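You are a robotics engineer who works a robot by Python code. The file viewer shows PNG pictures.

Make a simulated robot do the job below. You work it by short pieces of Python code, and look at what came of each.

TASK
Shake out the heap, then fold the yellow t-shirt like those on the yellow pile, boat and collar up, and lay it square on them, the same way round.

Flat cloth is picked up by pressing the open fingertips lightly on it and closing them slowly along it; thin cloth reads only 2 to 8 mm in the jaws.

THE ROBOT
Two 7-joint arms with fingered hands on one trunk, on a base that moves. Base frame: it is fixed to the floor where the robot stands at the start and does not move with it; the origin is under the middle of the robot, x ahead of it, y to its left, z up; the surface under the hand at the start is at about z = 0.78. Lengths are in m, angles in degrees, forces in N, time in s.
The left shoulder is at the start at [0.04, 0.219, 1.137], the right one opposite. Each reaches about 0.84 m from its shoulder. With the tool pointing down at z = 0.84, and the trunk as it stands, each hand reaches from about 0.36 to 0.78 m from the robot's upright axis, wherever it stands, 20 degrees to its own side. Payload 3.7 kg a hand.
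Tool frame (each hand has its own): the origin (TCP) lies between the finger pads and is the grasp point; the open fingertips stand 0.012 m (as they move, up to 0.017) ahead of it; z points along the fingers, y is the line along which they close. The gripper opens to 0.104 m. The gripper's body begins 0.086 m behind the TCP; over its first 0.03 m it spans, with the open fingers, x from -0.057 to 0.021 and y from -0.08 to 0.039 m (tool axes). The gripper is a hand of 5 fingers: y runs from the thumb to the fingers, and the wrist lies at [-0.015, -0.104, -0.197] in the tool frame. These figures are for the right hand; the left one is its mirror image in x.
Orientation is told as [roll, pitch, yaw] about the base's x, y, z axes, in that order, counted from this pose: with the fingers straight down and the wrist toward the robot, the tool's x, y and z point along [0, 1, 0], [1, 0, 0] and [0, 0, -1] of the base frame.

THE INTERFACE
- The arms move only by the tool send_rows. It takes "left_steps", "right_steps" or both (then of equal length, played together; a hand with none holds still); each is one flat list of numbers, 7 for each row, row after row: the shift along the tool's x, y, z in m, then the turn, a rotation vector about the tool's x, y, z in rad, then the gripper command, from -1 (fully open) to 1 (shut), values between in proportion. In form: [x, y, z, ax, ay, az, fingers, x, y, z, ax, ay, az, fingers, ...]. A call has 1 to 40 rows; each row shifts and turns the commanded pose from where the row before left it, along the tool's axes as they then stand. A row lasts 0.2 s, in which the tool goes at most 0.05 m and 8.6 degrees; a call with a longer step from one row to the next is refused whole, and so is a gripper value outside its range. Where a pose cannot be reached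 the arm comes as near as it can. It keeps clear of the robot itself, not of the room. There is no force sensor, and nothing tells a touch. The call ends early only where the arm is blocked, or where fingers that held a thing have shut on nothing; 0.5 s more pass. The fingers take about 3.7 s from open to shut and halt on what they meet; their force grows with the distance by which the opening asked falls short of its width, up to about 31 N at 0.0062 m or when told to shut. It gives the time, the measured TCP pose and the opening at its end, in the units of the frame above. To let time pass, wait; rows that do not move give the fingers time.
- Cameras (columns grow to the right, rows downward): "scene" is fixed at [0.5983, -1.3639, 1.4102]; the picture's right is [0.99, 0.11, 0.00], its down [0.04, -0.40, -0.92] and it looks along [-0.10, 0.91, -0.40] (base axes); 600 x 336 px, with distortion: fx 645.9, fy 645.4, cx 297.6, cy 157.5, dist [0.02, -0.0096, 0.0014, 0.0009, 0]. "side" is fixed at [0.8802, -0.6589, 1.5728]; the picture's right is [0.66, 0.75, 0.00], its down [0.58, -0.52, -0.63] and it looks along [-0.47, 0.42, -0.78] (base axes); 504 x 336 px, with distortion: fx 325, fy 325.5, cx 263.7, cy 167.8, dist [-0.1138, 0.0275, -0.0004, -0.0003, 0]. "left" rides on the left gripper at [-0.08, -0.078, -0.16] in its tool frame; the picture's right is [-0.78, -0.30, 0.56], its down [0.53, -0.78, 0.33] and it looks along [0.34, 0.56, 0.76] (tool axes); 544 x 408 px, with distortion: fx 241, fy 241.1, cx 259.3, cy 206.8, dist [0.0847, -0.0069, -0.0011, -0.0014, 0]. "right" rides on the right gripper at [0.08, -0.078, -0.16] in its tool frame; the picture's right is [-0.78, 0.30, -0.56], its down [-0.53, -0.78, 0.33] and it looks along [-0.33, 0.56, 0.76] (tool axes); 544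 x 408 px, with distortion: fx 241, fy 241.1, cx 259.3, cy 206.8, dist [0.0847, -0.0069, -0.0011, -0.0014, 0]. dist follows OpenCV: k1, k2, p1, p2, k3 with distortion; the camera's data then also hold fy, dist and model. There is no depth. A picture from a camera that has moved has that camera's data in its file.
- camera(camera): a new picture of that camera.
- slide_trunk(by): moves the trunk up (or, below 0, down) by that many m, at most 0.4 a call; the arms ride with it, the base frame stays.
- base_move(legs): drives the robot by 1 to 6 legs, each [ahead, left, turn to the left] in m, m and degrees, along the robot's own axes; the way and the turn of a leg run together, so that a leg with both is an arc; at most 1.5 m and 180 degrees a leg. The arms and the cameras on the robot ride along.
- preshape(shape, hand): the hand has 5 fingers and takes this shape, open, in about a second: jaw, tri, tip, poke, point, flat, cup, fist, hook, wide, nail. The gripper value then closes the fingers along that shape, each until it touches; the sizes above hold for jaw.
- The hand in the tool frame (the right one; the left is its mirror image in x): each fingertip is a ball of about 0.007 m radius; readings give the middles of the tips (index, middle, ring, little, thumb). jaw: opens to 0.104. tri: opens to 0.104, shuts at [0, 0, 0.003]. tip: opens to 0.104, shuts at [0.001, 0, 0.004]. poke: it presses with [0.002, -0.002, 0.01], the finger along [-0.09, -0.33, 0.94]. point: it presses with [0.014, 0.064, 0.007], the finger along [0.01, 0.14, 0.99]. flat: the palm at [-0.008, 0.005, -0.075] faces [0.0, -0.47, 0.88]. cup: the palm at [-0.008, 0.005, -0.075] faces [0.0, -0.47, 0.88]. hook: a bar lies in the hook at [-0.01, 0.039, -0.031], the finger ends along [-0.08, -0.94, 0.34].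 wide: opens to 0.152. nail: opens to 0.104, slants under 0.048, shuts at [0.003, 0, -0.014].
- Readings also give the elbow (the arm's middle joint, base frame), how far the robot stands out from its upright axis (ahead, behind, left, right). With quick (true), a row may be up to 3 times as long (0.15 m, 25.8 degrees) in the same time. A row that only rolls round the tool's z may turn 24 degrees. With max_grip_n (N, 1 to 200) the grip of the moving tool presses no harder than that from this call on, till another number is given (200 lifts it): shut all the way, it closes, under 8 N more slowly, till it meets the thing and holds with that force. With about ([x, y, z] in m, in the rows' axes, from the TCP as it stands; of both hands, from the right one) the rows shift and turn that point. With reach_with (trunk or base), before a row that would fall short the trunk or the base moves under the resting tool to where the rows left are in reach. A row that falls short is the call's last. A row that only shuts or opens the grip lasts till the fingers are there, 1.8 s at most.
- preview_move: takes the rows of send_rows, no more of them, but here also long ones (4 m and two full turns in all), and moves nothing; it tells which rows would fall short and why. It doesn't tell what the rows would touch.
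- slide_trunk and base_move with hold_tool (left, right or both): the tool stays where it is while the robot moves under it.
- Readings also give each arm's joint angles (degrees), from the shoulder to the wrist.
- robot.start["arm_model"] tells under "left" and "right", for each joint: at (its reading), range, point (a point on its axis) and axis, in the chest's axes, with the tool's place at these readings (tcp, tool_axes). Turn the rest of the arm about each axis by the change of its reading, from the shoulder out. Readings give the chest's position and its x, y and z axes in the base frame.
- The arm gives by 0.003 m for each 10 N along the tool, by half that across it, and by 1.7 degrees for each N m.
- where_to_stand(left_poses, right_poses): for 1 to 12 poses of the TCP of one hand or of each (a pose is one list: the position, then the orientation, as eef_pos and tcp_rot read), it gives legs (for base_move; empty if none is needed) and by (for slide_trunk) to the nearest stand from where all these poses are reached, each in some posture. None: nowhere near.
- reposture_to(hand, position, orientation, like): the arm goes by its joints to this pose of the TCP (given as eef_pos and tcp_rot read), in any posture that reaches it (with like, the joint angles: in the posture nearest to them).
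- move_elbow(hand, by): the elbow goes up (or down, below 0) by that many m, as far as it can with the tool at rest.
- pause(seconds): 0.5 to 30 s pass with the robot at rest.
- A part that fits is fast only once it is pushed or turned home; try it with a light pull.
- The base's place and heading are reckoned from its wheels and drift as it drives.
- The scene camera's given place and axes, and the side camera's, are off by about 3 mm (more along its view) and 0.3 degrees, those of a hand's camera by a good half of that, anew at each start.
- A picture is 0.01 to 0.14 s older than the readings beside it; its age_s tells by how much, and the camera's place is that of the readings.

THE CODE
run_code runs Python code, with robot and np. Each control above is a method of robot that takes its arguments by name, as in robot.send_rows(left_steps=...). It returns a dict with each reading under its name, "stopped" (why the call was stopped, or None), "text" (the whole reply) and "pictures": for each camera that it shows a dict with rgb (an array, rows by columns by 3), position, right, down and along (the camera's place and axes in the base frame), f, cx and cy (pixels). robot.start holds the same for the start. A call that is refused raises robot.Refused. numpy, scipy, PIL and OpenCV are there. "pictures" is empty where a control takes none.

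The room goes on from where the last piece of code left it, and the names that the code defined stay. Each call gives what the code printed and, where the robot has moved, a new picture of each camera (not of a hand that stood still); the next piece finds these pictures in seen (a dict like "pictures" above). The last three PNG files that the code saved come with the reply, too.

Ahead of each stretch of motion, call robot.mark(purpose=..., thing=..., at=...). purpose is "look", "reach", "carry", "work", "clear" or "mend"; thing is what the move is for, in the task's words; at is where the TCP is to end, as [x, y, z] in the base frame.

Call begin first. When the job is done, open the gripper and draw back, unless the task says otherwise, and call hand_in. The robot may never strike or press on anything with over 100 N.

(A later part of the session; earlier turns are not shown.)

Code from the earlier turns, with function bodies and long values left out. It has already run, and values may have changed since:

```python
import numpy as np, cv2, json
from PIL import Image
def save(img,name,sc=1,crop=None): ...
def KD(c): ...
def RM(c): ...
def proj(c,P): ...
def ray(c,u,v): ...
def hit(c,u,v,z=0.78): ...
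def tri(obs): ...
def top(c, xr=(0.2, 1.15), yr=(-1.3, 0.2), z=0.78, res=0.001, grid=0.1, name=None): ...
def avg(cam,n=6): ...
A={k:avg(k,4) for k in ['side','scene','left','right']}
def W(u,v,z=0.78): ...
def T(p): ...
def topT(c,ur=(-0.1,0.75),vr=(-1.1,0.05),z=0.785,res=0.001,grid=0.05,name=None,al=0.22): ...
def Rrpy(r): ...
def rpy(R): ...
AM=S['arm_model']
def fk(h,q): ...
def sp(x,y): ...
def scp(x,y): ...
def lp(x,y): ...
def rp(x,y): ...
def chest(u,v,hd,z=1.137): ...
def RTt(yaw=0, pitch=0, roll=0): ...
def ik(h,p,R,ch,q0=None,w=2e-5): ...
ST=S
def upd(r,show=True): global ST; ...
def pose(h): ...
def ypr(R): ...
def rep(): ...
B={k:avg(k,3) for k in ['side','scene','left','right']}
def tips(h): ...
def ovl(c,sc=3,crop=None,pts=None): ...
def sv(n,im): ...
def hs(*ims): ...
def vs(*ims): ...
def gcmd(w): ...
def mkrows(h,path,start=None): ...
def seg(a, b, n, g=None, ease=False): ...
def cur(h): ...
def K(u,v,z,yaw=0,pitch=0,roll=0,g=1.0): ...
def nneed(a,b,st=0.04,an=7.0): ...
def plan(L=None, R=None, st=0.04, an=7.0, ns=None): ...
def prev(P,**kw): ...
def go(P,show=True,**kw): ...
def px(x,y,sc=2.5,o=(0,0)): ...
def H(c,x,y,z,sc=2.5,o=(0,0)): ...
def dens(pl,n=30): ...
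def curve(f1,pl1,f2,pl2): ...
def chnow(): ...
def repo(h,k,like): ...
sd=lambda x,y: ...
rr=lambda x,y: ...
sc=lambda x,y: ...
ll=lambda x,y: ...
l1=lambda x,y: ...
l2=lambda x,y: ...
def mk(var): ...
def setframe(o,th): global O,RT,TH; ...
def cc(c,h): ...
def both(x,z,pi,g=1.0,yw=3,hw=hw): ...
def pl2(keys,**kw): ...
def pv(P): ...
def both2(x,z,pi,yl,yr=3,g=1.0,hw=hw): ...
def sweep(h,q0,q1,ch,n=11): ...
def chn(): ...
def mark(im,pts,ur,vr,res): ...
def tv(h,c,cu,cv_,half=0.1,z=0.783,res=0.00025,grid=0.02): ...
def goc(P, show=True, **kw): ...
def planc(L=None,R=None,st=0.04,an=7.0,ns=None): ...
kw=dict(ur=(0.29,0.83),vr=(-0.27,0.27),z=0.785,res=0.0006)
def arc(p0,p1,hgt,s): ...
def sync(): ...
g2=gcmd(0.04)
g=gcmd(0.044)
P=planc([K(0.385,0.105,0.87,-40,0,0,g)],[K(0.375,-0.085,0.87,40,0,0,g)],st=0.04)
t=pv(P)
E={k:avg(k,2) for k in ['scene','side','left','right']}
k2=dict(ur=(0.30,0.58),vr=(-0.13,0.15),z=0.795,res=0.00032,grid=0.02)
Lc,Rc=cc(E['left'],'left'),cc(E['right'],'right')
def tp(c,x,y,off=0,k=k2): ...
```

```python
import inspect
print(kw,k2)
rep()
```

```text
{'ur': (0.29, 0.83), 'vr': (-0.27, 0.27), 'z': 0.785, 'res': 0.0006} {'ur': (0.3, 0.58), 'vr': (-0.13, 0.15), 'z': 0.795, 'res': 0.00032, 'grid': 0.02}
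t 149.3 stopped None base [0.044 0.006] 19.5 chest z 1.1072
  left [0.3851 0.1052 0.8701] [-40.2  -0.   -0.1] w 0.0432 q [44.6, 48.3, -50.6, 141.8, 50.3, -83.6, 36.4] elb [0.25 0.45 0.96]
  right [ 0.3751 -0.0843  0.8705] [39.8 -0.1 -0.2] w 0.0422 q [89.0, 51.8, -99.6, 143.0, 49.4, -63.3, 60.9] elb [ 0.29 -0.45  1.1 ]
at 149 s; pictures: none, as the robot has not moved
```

```python
E={c:avg(c,6) for c in ['scene','side','left','right']}
a=topT(E['side'],**kw); b=topT(E['scene'],**kw)
Image.fromarray(np.hstack([a,b])).save('a.png')
Image.fromarray(np.hstack([cv2.resize(E[h]['rgb'],None,fx=1.8,fy=1.8,interpolation=cv2.INTER_CUBIC) for h in ['left','right']])).save('b.png')
Image.fromarray(cv2.resize(E['side']['rgb'],None,fx=3,fy=3,interpolation=cv2.INTER_CUBIC)).save('c.png')
```

```text
at 149 s; pictures: a.png, b.png, c.png
```

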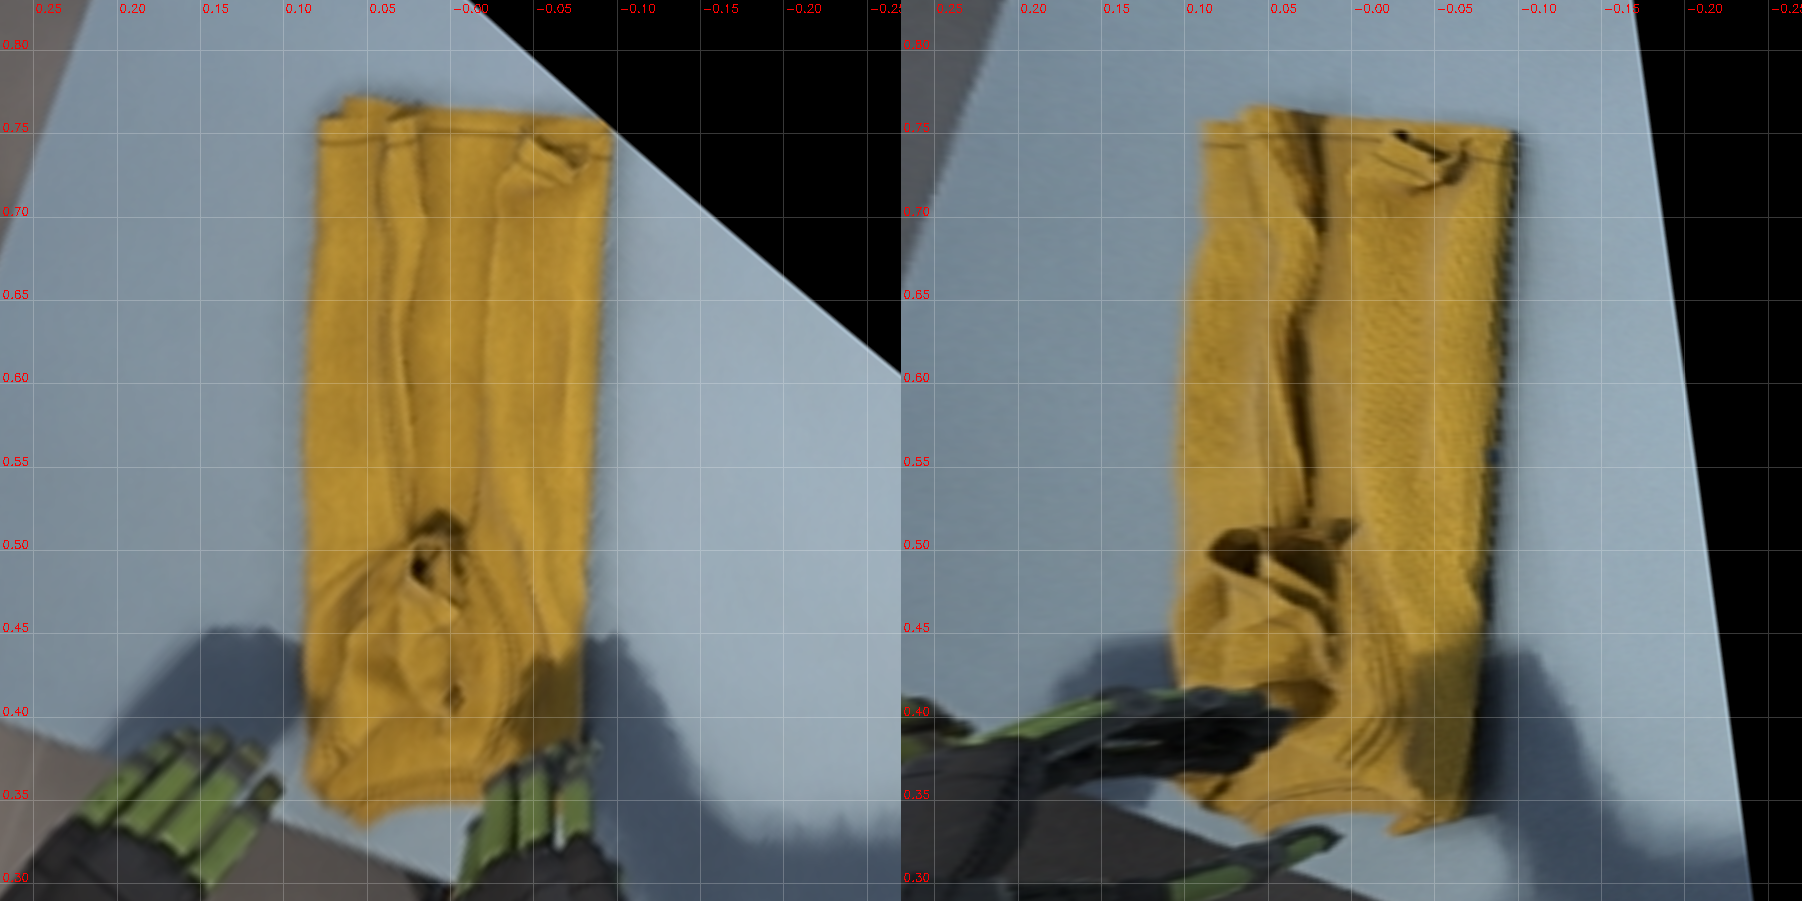

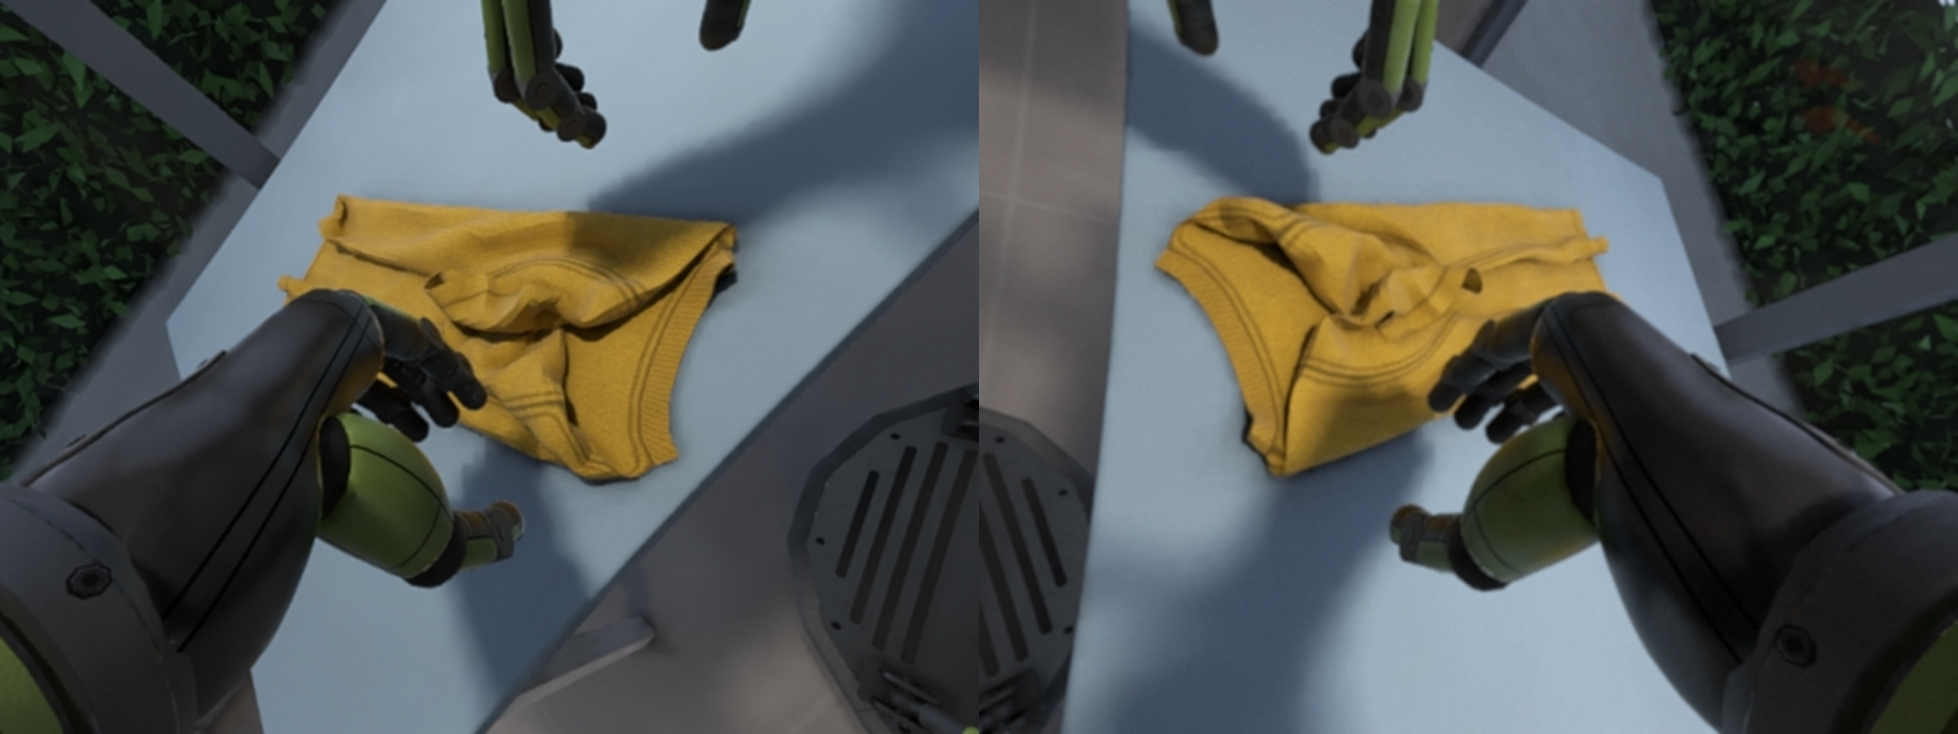

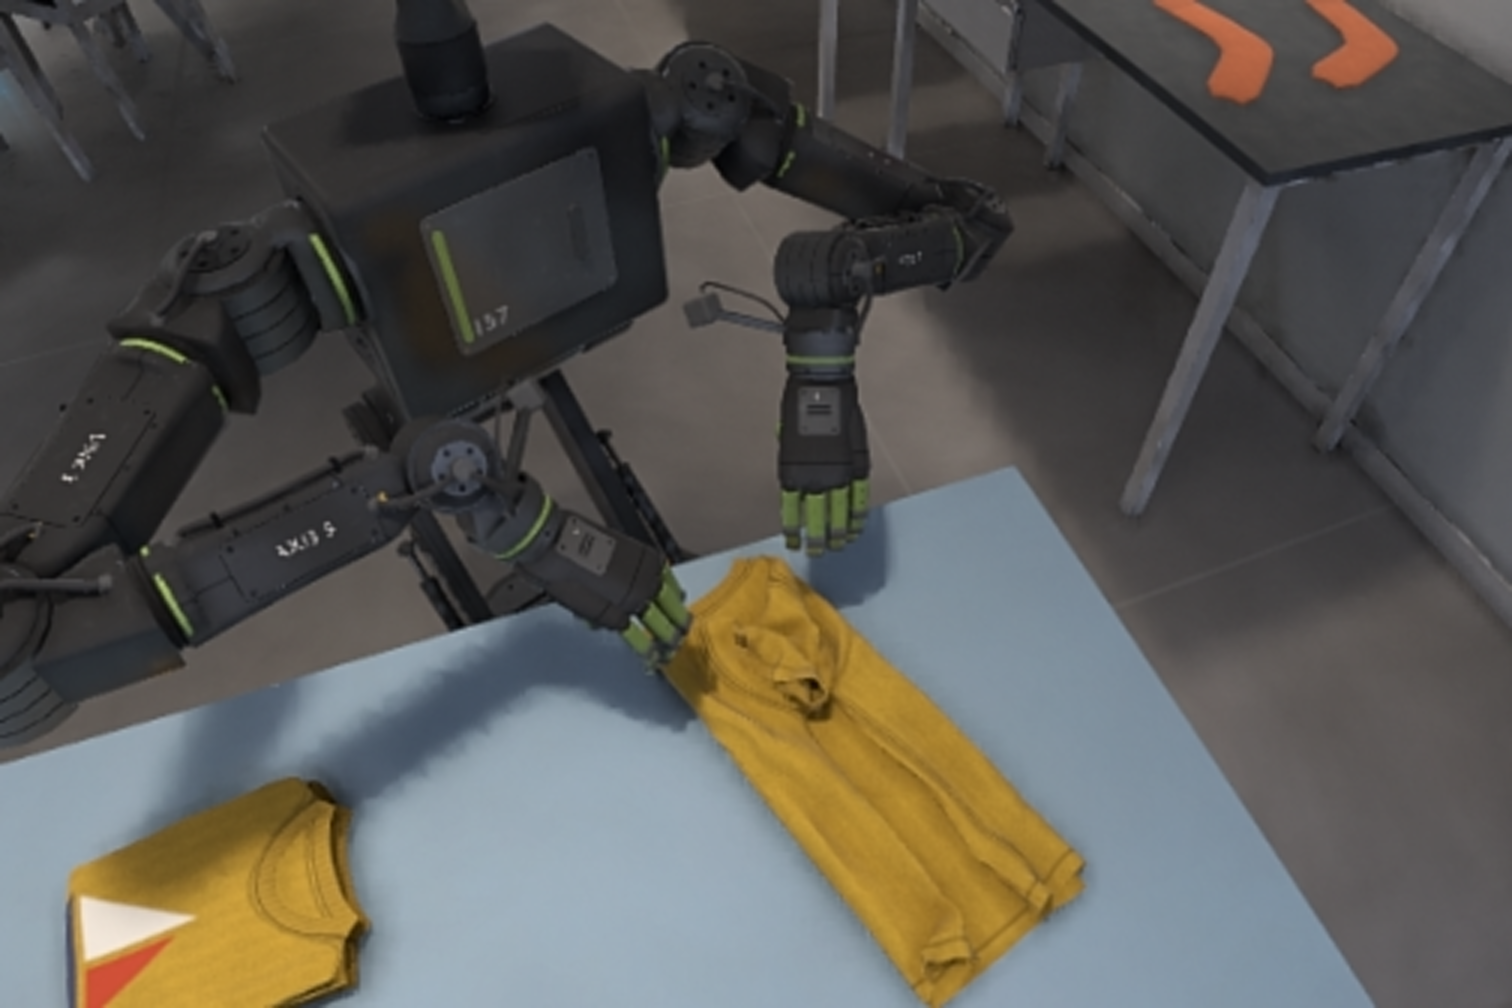

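```python
E['left']=avg('left',12);E['right']=avg('right',12)
def gam(im,g=0.75): return (255*(im/255.)**g).astype(np.uint8)
Image.fromarray(gam(ovl(E['left'],8,(215,105,425,280),pts=[W(0,0,0)]))).save('a.png')
Image.fromarray(gam(ovl(E['right'],8,(90,100,300,275),pts=[W(0,0,0)]))).save('b.png')
Image.fromarray(np.hstack([gam(ovl(E['side'],10,(220,175,310,260),pts=[W(0,0,0)]))[:850],gam(cv2.resize(E['scene']['rgb'],(1000,560)))[:1].repeat(850,0)[:,:10]])).save('c.png')
print(proj(E['scene'],np.array([W(0.45,0,0.8),W(0.33,0,0.8),W(0.55,0,0.8)])))
```

```text
[[321.53732715 248.11303532]
 [255.16365218 243.53254702]
 [378.16849489 252.06453543]]
at 149 s; pictures: a.png, b.png, c.png
```

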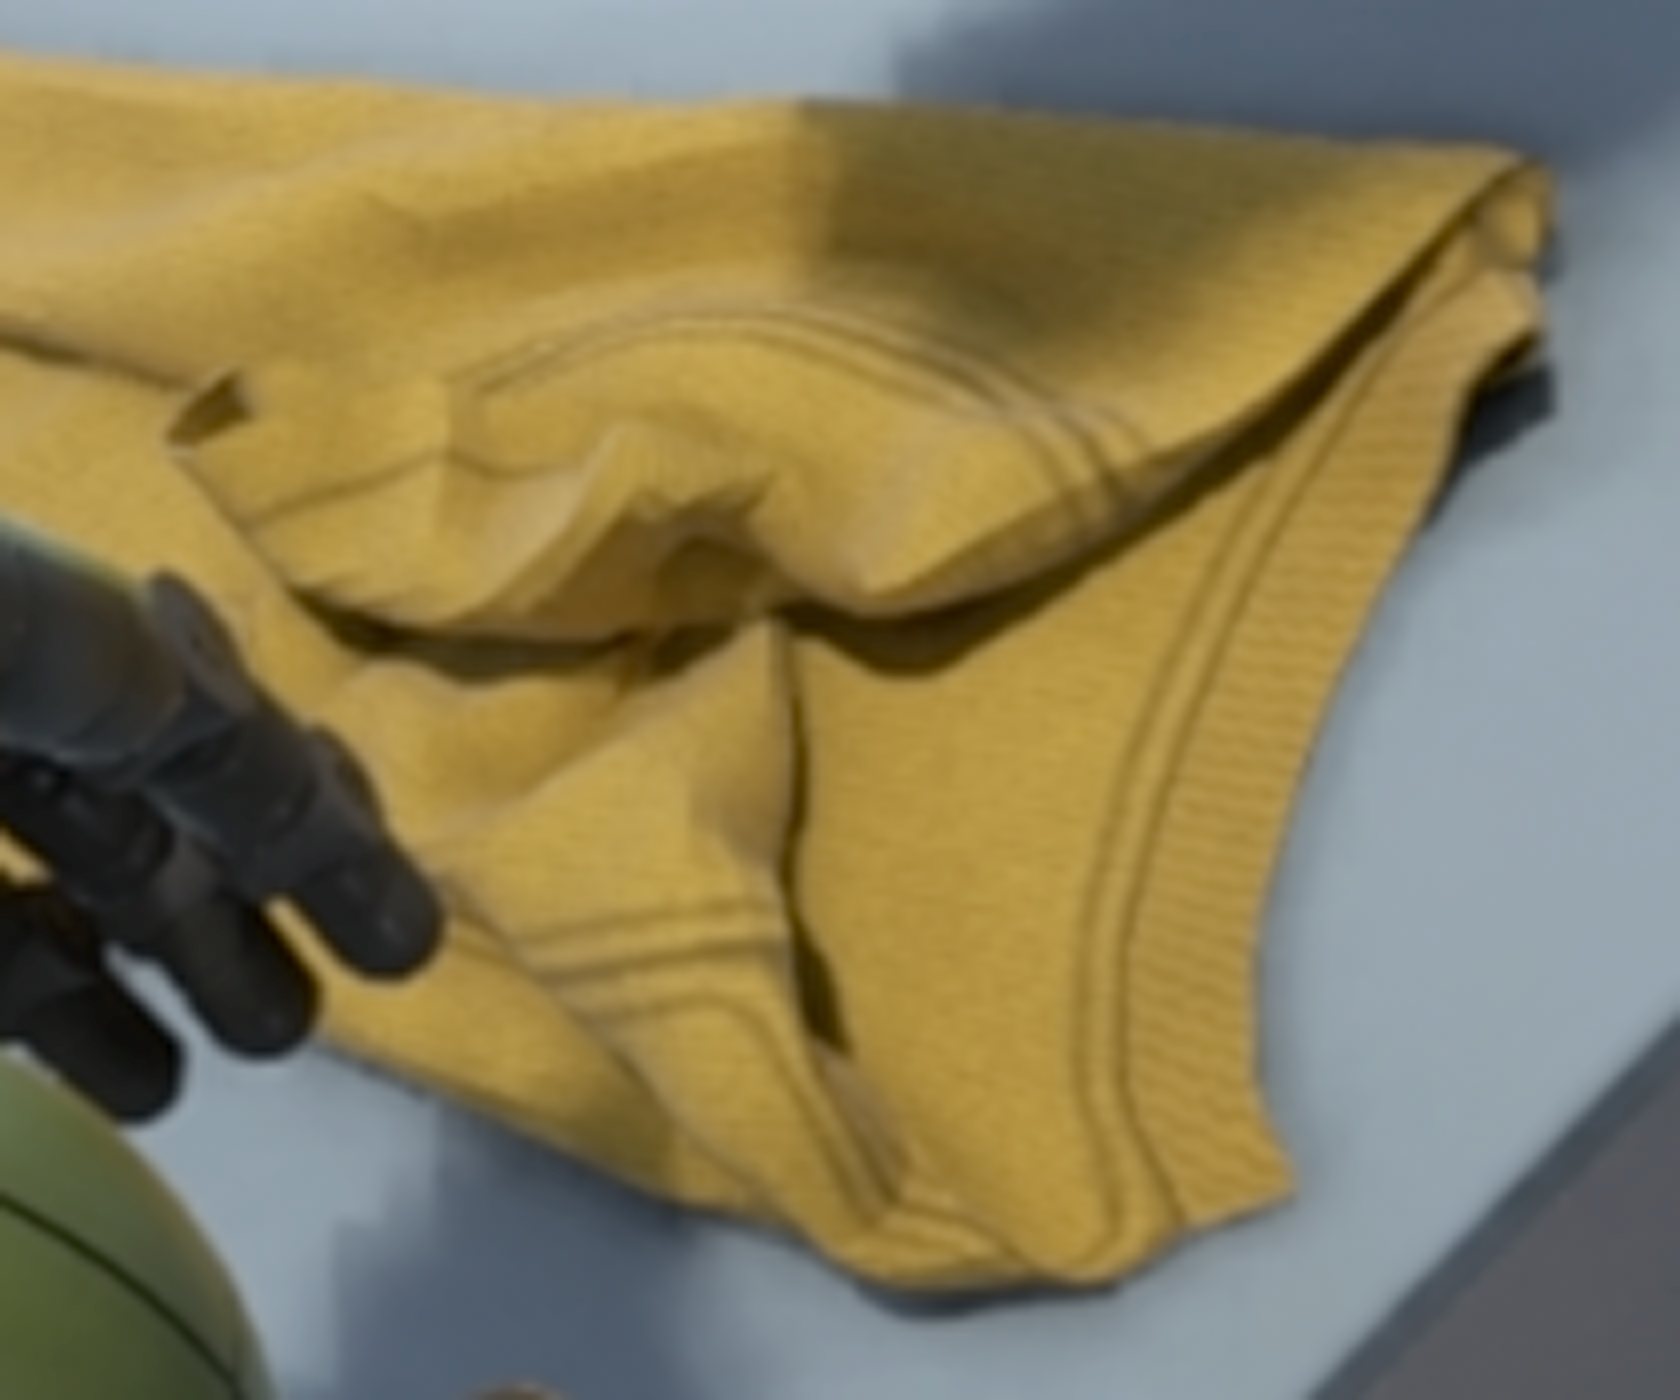

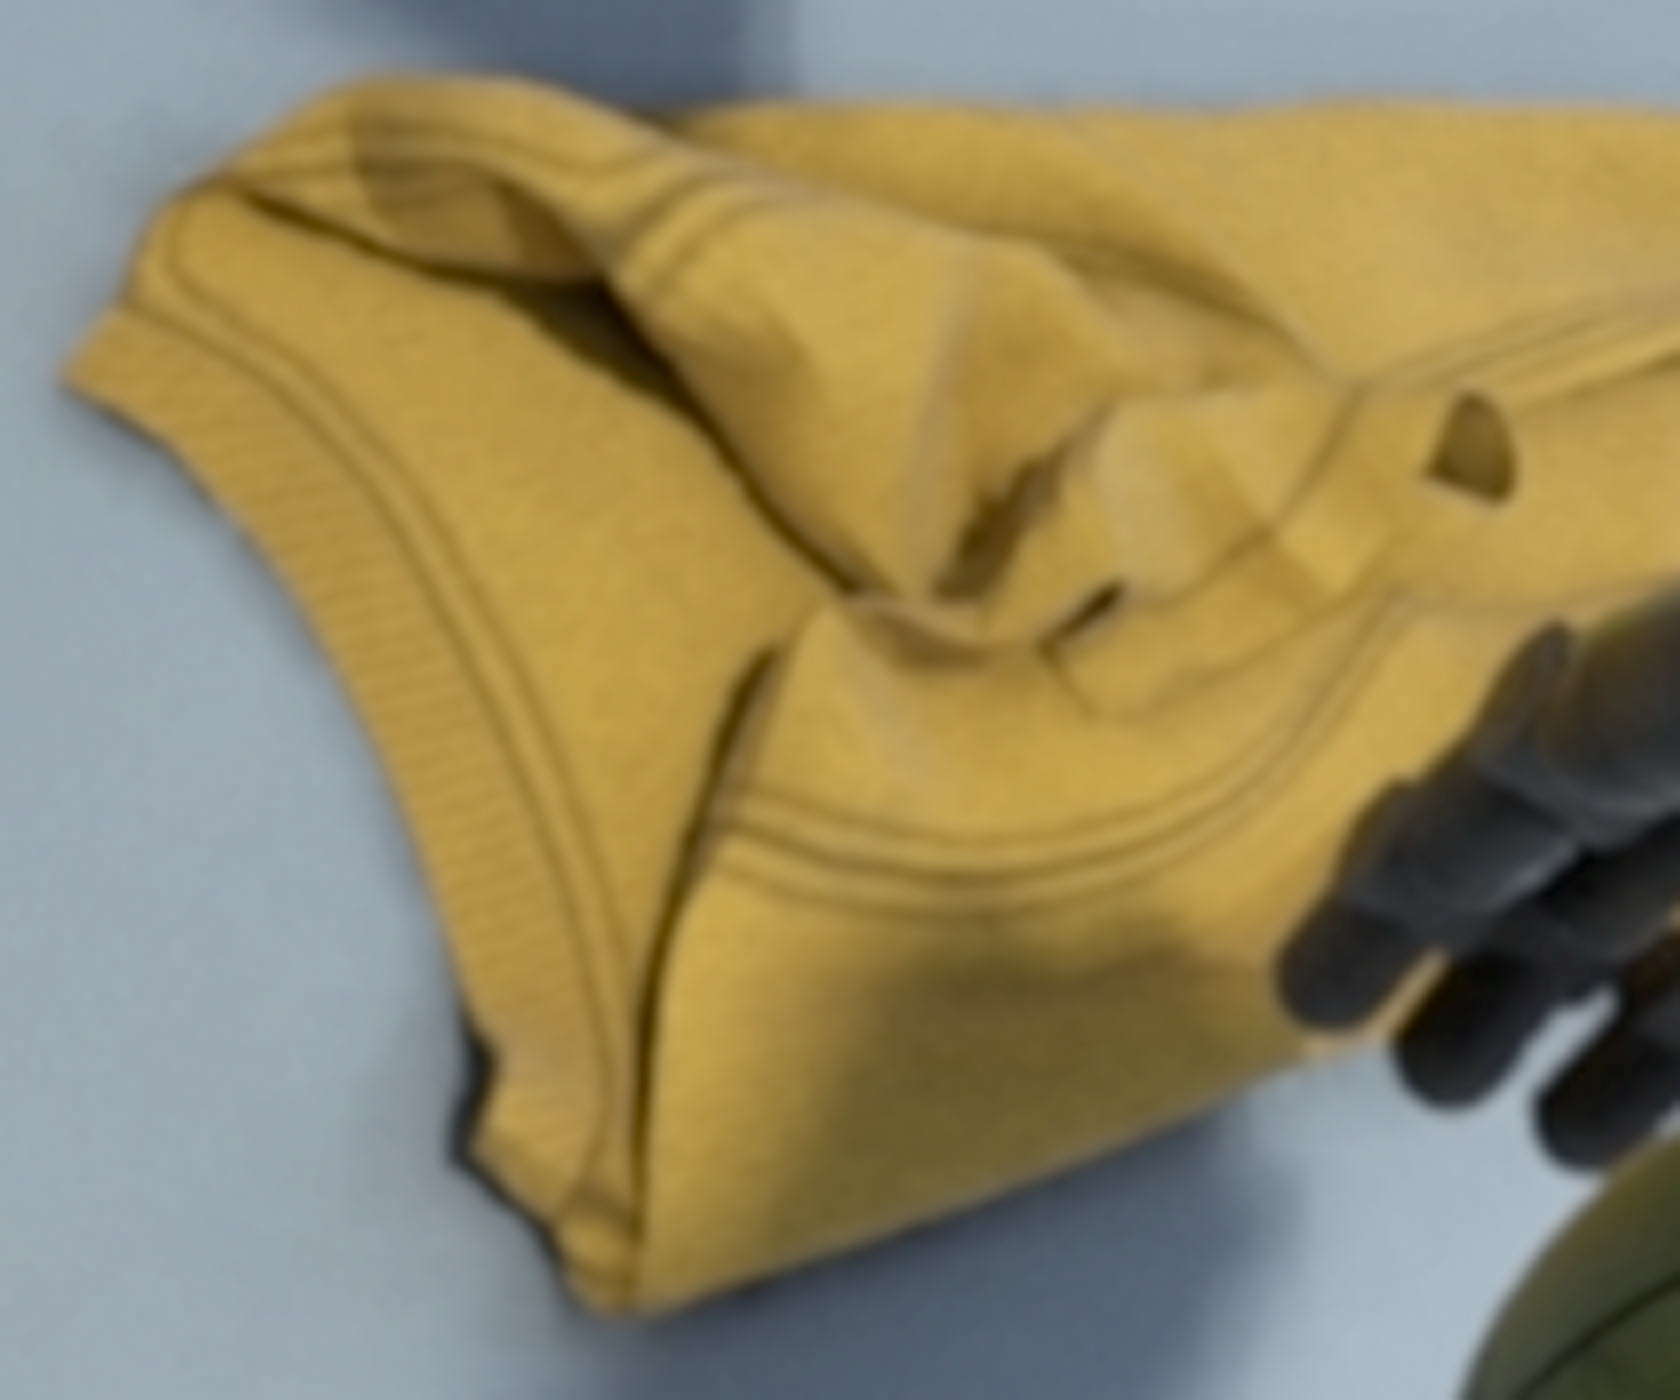

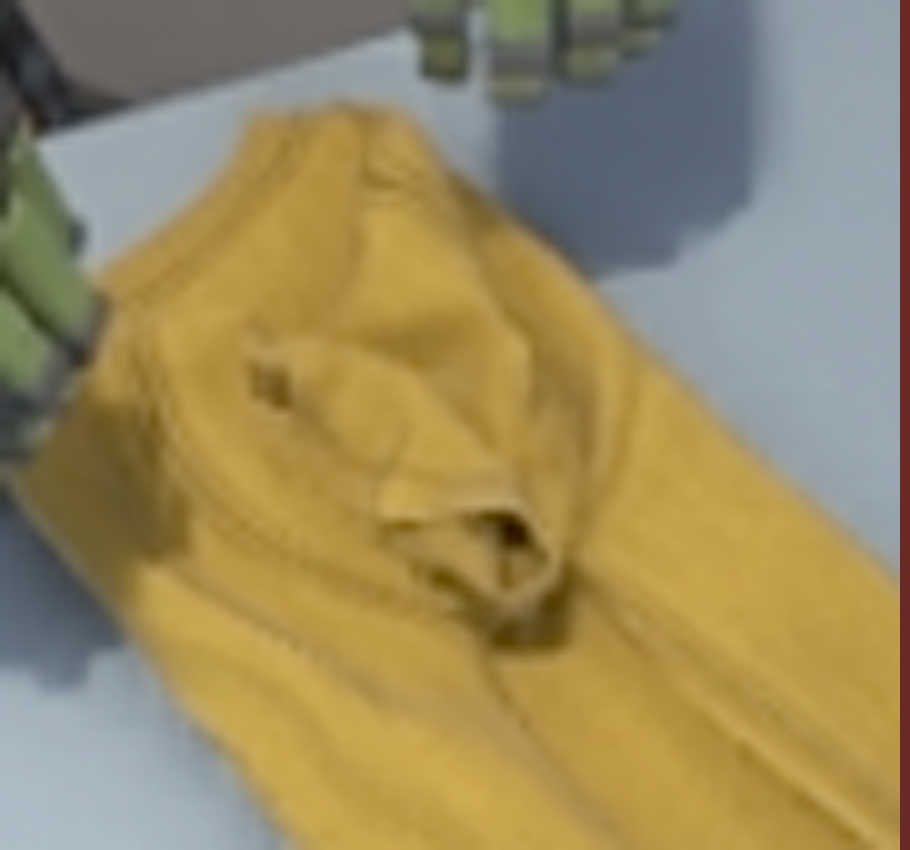

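```python
cl,cr=cc(E['left'],'left'),cc(E['right'],'right')
pl=lambda x,y:(cl,*px(x,y,8,(215,105))); pr=lambda x,y:(cr,*px(x,y,8,(90,100))); ps=lambda x,y:(E['side'],*px(x,y,10,(220,175)))
for n,o in dict(Larm=[pl(785,925),pr(625,275)],Ltent=[pl(430,840),pr(960,250),ps(527,350)],Ltip=[pl(775,625),pr(910,590)],Rbend=[pl(870,600),pr(830,610)],cuffend=[pl(170,440),pr(1475,395)],cuffmid=[pl(620,425),pr(1045,650)],bulge=[pl(450,620),pr(1110,410)],Lcollar=[pl(1293,1190),pr(62,378)],Rsh=[pl(1530,160),pr(630,1310)]).items():
    p,e=tri(o); print(n,T(p).round(3),e)
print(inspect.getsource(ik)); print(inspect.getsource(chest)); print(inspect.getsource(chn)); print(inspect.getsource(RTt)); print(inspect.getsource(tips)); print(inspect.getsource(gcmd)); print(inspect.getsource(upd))
print(ST.keys() if hasattr(ST,'keys') else ST)
print(ST['text'])
```

```text
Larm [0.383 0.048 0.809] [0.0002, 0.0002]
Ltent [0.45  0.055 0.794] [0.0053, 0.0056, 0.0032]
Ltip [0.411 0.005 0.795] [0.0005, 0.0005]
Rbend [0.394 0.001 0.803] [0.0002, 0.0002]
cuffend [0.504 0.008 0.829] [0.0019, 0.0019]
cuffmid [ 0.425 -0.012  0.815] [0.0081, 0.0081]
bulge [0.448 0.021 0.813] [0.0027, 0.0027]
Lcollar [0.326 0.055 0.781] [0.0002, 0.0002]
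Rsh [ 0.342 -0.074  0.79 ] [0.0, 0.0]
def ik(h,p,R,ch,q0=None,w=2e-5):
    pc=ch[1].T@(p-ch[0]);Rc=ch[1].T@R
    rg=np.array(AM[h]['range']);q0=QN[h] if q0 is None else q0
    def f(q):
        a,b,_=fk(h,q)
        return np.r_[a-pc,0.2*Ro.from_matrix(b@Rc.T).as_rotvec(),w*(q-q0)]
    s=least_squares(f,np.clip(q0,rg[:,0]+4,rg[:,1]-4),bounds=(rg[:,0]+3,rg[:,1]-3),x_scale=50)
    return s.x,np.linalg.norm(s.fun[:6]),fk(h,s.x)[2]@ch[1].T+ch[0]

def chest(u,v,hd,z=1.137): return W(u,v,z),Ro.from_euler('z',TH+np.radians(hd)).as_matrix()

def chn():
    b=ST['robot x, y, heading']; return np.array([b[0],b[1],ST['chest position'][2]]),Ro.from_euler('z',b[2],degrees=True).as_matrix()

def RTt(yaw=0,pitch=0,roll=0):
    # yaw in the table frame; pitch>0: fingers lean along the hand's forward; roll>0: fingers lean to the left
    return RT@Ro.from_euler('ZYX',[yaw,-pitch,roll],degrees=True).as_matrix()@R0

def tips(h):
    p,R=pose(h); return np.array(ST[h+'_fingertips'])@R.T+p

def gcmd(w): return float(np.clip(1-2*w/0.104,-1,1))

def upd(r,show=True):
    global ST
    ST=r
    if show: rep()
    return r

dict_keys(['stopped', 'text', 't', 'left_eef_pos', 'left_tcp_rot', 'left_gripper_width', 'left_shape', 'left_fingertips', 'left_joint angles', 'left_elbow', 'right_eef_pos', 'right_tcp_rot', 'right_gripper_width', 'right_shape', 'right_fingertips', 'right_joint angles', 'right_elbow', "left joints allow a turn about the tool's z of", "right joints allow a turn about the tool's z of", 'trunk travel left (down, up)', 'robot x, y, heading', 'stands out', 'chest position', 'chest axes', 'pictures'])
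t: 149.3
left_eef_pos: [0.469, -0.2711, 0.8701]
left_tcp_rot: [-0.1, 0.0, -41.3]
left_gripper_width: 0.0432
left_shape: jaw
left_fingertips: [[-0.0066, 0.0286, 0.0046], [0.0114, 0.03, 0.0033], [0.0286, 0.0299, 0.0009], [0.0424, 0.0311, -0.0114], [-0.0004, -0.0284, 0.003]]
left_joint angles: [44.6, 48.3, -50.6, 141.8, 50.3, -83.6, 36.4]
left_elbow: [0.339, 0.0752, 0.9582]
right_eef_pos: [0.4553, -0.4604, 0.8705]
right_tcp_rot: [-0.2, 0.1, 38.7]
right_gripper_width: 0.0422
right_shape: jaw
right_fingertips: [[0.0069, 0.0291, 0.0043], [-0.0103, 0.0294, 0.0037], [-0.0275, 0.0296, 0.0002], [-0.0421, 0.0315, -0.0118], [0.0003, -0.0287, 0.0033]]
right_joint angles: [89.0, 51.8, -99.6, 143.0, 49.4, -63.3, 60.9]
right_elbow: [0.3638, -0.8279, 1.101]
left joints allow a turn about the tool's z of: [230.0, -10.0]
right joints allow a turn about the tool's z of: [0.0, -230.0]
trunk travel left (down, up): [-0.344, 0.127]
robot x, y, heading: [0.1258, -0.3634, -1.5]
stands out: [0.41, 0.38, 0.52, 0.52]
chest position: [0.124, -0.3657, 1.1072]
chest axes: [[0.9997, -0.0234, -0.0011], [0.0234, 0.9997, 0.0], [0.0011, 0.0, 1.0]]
at 149 s; pictures: none, as the robot has not moved
```

```python
g45=gcmd(0.045)
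Lk=[K(0.50,0.125,0.875,-36,0,0,g45),K(0.58,0.12,0.872,-33,0,0,g45),K(0.66,0.105,0.865,-30,0,0,g45),K(0.70,0.095,0.858,-30,0,0,g45),K(0.72,0.09,0.853,-30,0,0,g45)]
Rk=[K(0.43,-0.058,0.845,68,-6,0,g45),K(0.439,-0.051,0.814,75,-8,0,g45),K(0.449,-0.006,0.816,75,-8,0,g45),K(0.459,0.040,0.819,75,-8,0,g45),K(0.485,0.040,0.862,68,-4,0,g45)]
P=planc(Lk,Rk,ns=[5,3,4,4,3]); print(pv(P))
for h,k in (('left',K(0.748,0.074,0.788,-30,-3,0)),('right',K(0.739,-0.058,0.788,30,-3,0))):
    q,e,el=ik(h,k[0],k[1],chn()); print(h,q.round(),round(e,4),T(el).round(2))
P2=planc([K(0.748,0.074,0.85,-30,-3,0,g45),K(0.748,0.074,0.788,-30,-3,0,g45)],[K(0.739,-0.058,0.85,30,-3,0,g45),K(0.739,-0.058,0.788,30,-3,0,g45)]); print(pv(P2))
Image.fromarray(np.hstack([cv2.resize(A[c]['rgb'],None,fx=1.7,fy=1.7,interpolation=cv2.INTER_CUBIC) for c in ['scene','side']])).save('a.png')
print(type(B), B.keys())
```

```text
every row is in reach
Traceback (most recent call last):
  File "code74", line 6, in <module>
    q,e,el=ik(h,k[0],k[1],chn()); print(h,q.round(),round(e,4),T(el).round(2))
                                                               ~^^^^
  File "code4", line 9, in T
    def T(p): return RT.T@(np.asarray(p)-O)
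                     ~~~~^^~~~~~~~~~~~~~~~~
ValueError: matmul: Input operand 1 has a mismatch in its core dimension 0, with gufunc signature (n?,k),(k,m?)->(n?,m?) (size 7 is different from 3)
at 149 s; pictures: scene, side
```

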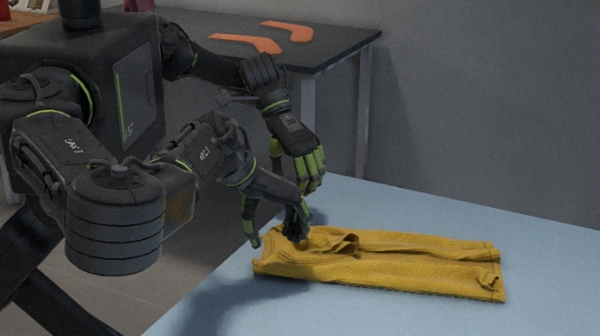

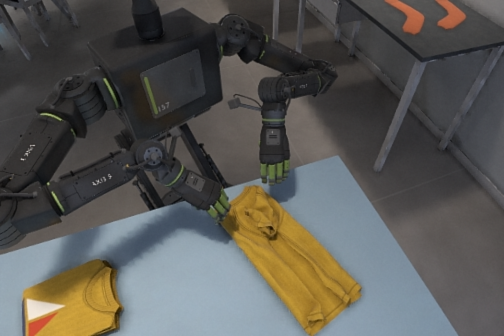

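```python
for h,k in (('left',K(0.748,0.074,0.788,-30,-3,0)),('right',K(0.739,-0.058,0.788,30,-3,0))):
    q,e,el=ik(h,k[0],k[1],chn()); print(h,q.round(),round(e,4),T(el[3]).round(2))
P2=planc([K(0.748,0.074,0.85,-30,-3,0,g45),K(0.748,0.074,0.788,-30,-3,0,g45)],[K(0.739,-0.058,0.85,30,-3,0,g45),K(0.739,-0.058,0.788,30,-3,0,g45)]); print(pv(P2))
Image.fromarray(np.hstack([cv2.resize(A[c]['rgb'],None,fx=1.7,fy=1.7,interpolation=cv2.INTER_CUBIC) for c in ['scene','side']])).save('a.png')
print(type(B), B.keys()); print(AM['right']['range'])
Image.fromarray(np.hstack([cv2.resize(A[c]['rgb'],None,fx=1.7,fy=1.7,interpolation=cv2.INTER_CUBIC) for c in ['left','right']])).save('b.png')
Image.fromarray(cv2.resize(B['right']['rgb'] if 'right' in B else B['rgb'],None,fx=2.5,fy=2.5,interpolation=cv2.INTER_CUBIC)).save('c.png')
```

```text
left [ 74.  -0. -60.  19.  65. -51. -16.] 0.0001 [0.39 0.21 1.03]
right [ 72.   2. -62.  27.  65. -52. -11.] 0.0001 [ 0.39 -0.21  1.02]
every row is in reach
<class 'dict'> dict_keys(['side', 'scene', 'left', 'right'])
[[-66.0, 170.0], [-23.0, 147.0], [-147.0, 147.0], [2.0, 144.0], [-164.0, 164.0], [-115.0, 115.0], [-172.0, 172.0]]
at 149 s; pictures: scene, side, a.png, b.png, c.png
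```

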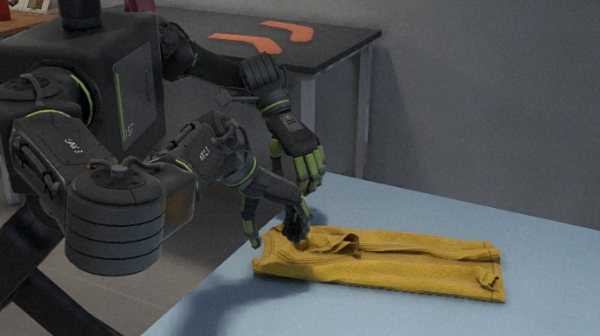

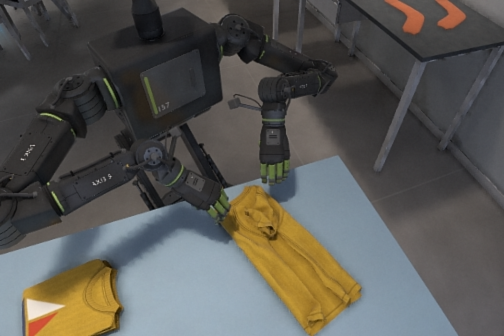

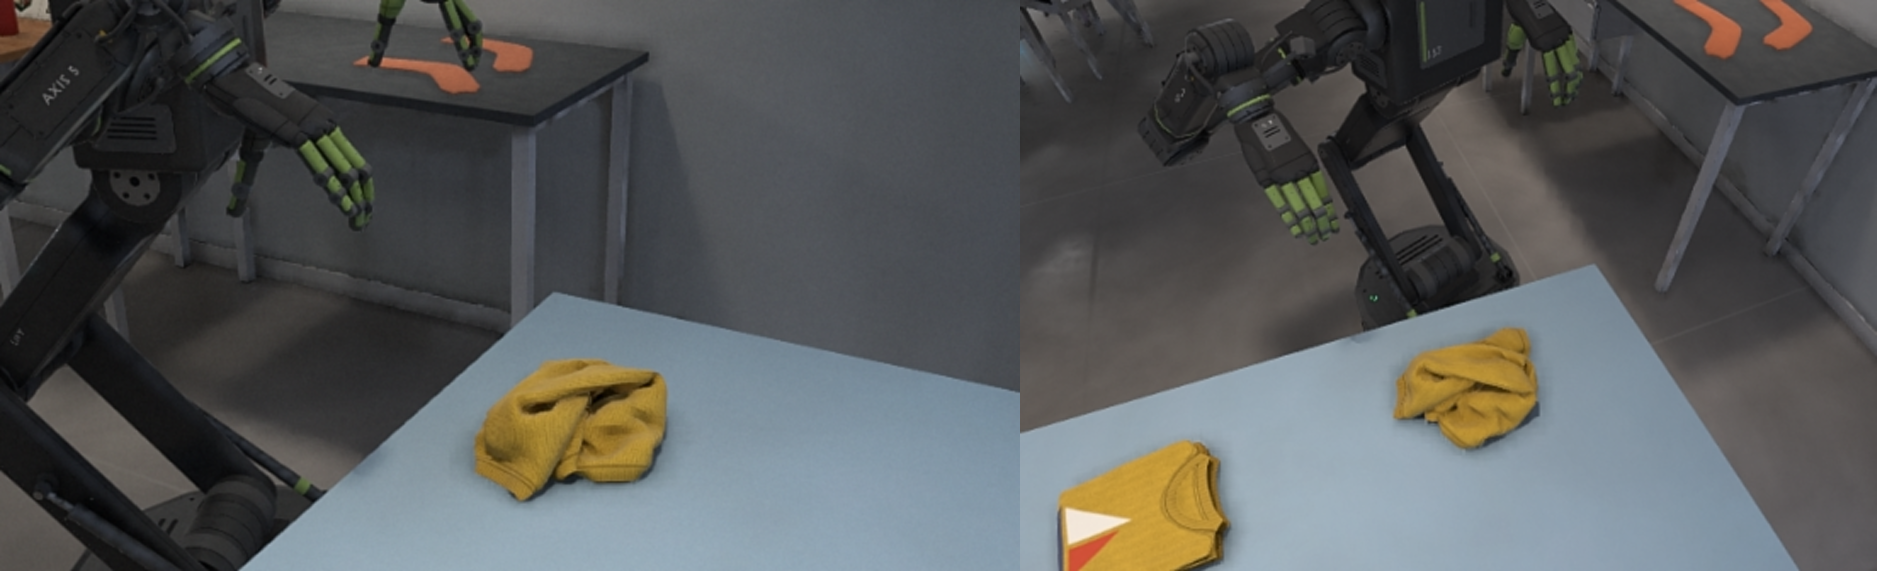

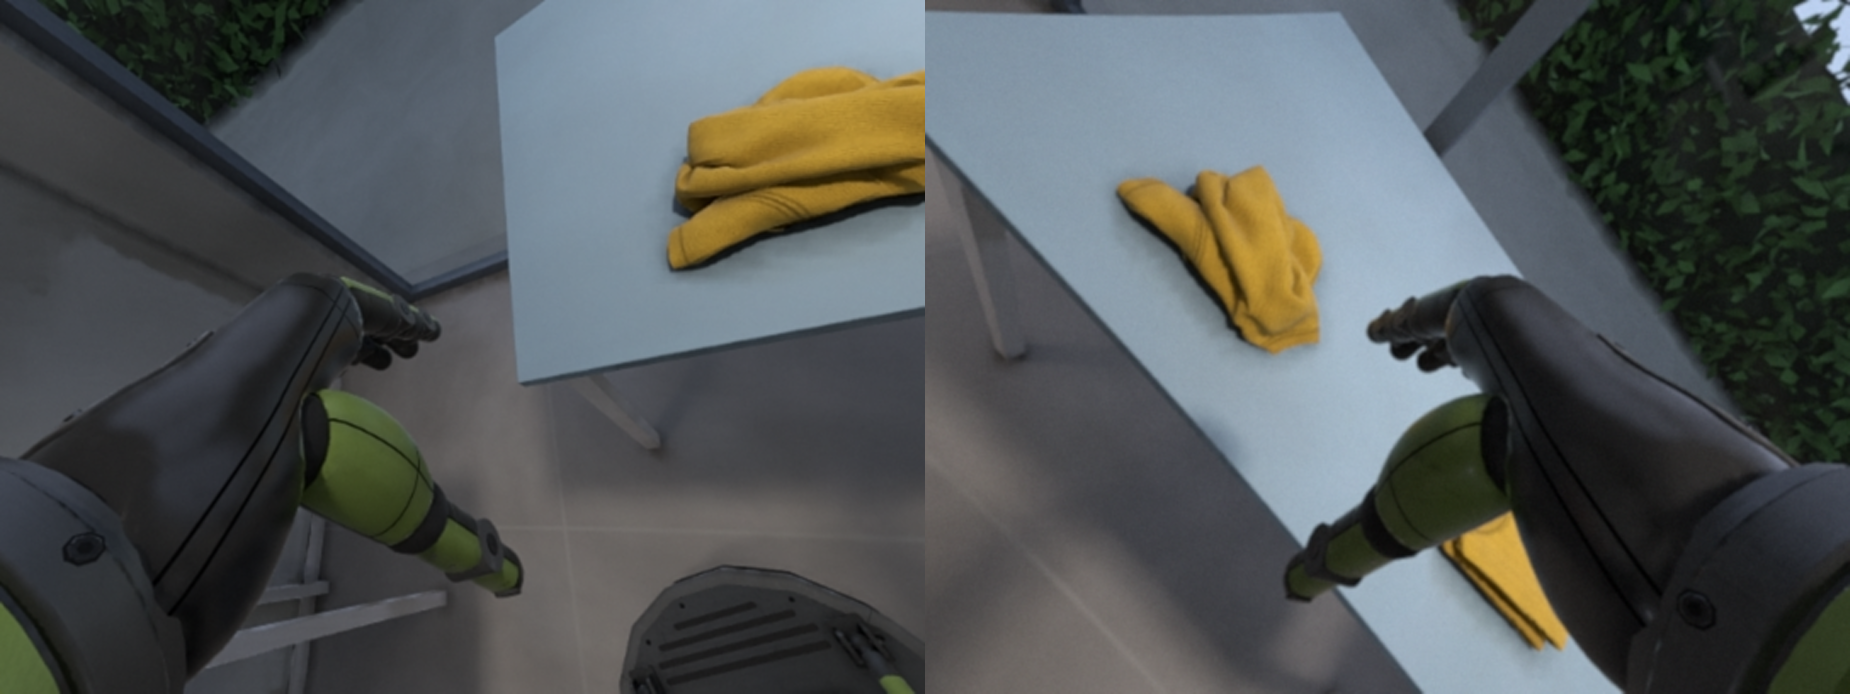

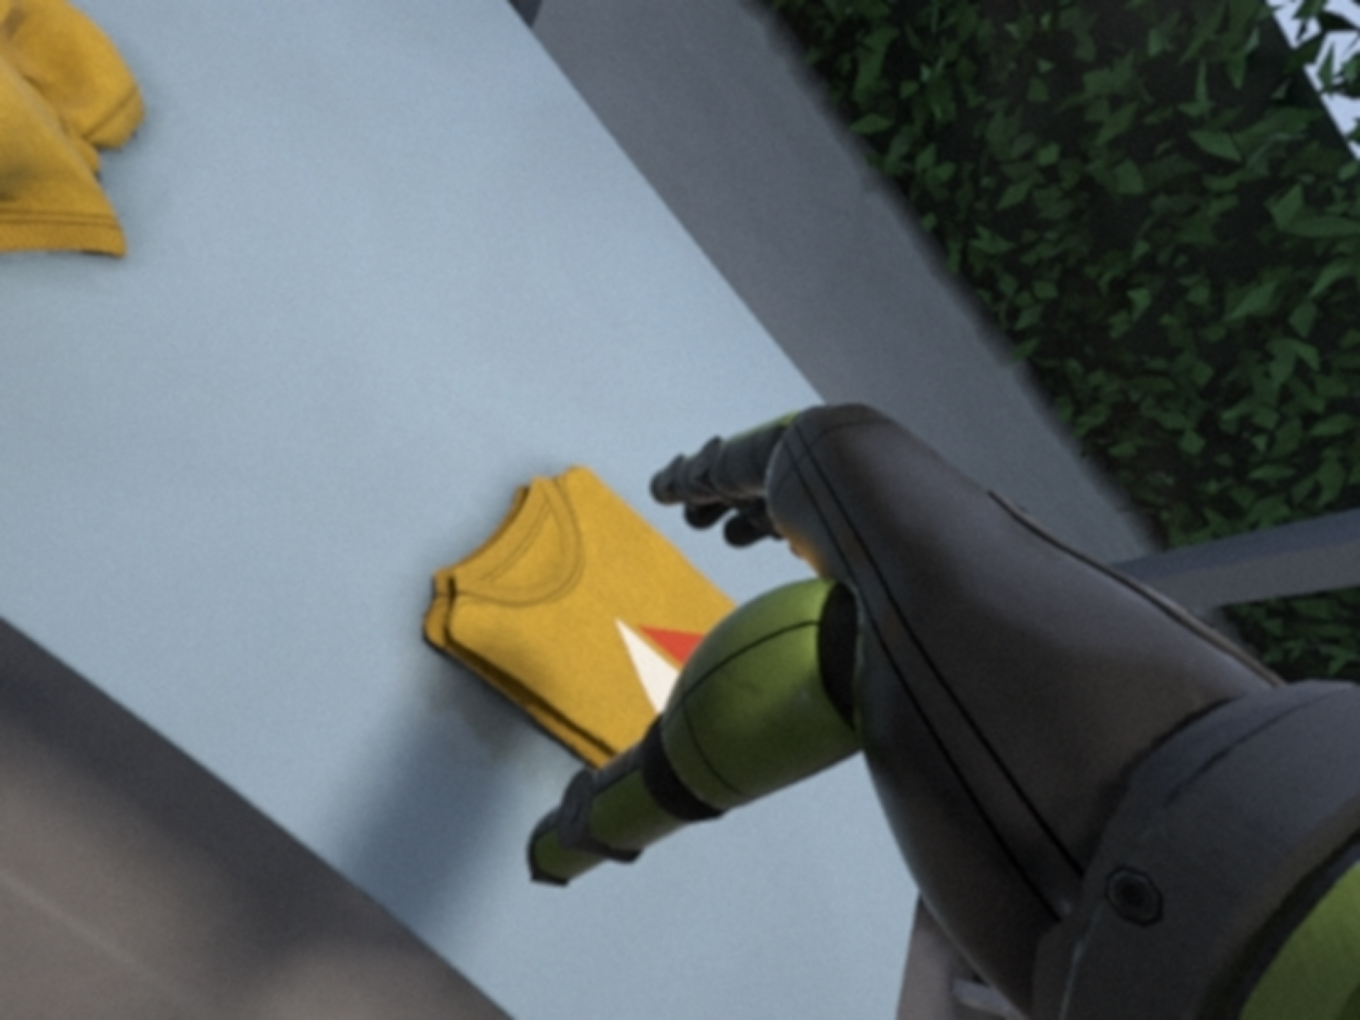

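```python
robot.mark(purpose='work',thing='right sleeve of the yellow t-shirt',at=W(0.485,0.04,0.862).tolist())
goc(P)
def look(n=6,cams=('scene','side','left','right')):
    global E
    E=dict(E); E.update({c:avg(c,n) for c in cams})
look()
a=topT(E['side'],**kw); b=topT(E['scene'],**kw)
Image.fromarray(np.hstack([a,b])).save('a.png')
Image.fromarray(np.hstack([cv2.resize(E[h]['rgb'],None,fx=1.8,fy=1.8,interpolation=cv2.INTER_CUBIC) for h in ['left','right']])).save('b.png')
Image.fromarray(gam(ovl(E['scene'],5,(230,170,530,320)))).save('c.png')
```

```text
t 153.7 stopped None base [0.044 0.006] 19.5 chest z 1.108
  left [0.7197 0.0894 0.8519] [-29.9  -0.1   0.2] w 0.0442 q [68.3, 14.5, -52.8, 55.4, 53.7, -64.4, 0.4] elb [0.38 0.29 1.  ]
  right [0.4854 0.0406 0.8623] [68.  -3.9 -0.2] w 0.0429 q [91.9, 23.7, -99.9, 101.3, 82.9, -48.1, 12.3] elb [ 0.38 -0.33  1.12]
at 154 s; pictures: scene, right, left, side, a.png, b.png, c.png
```

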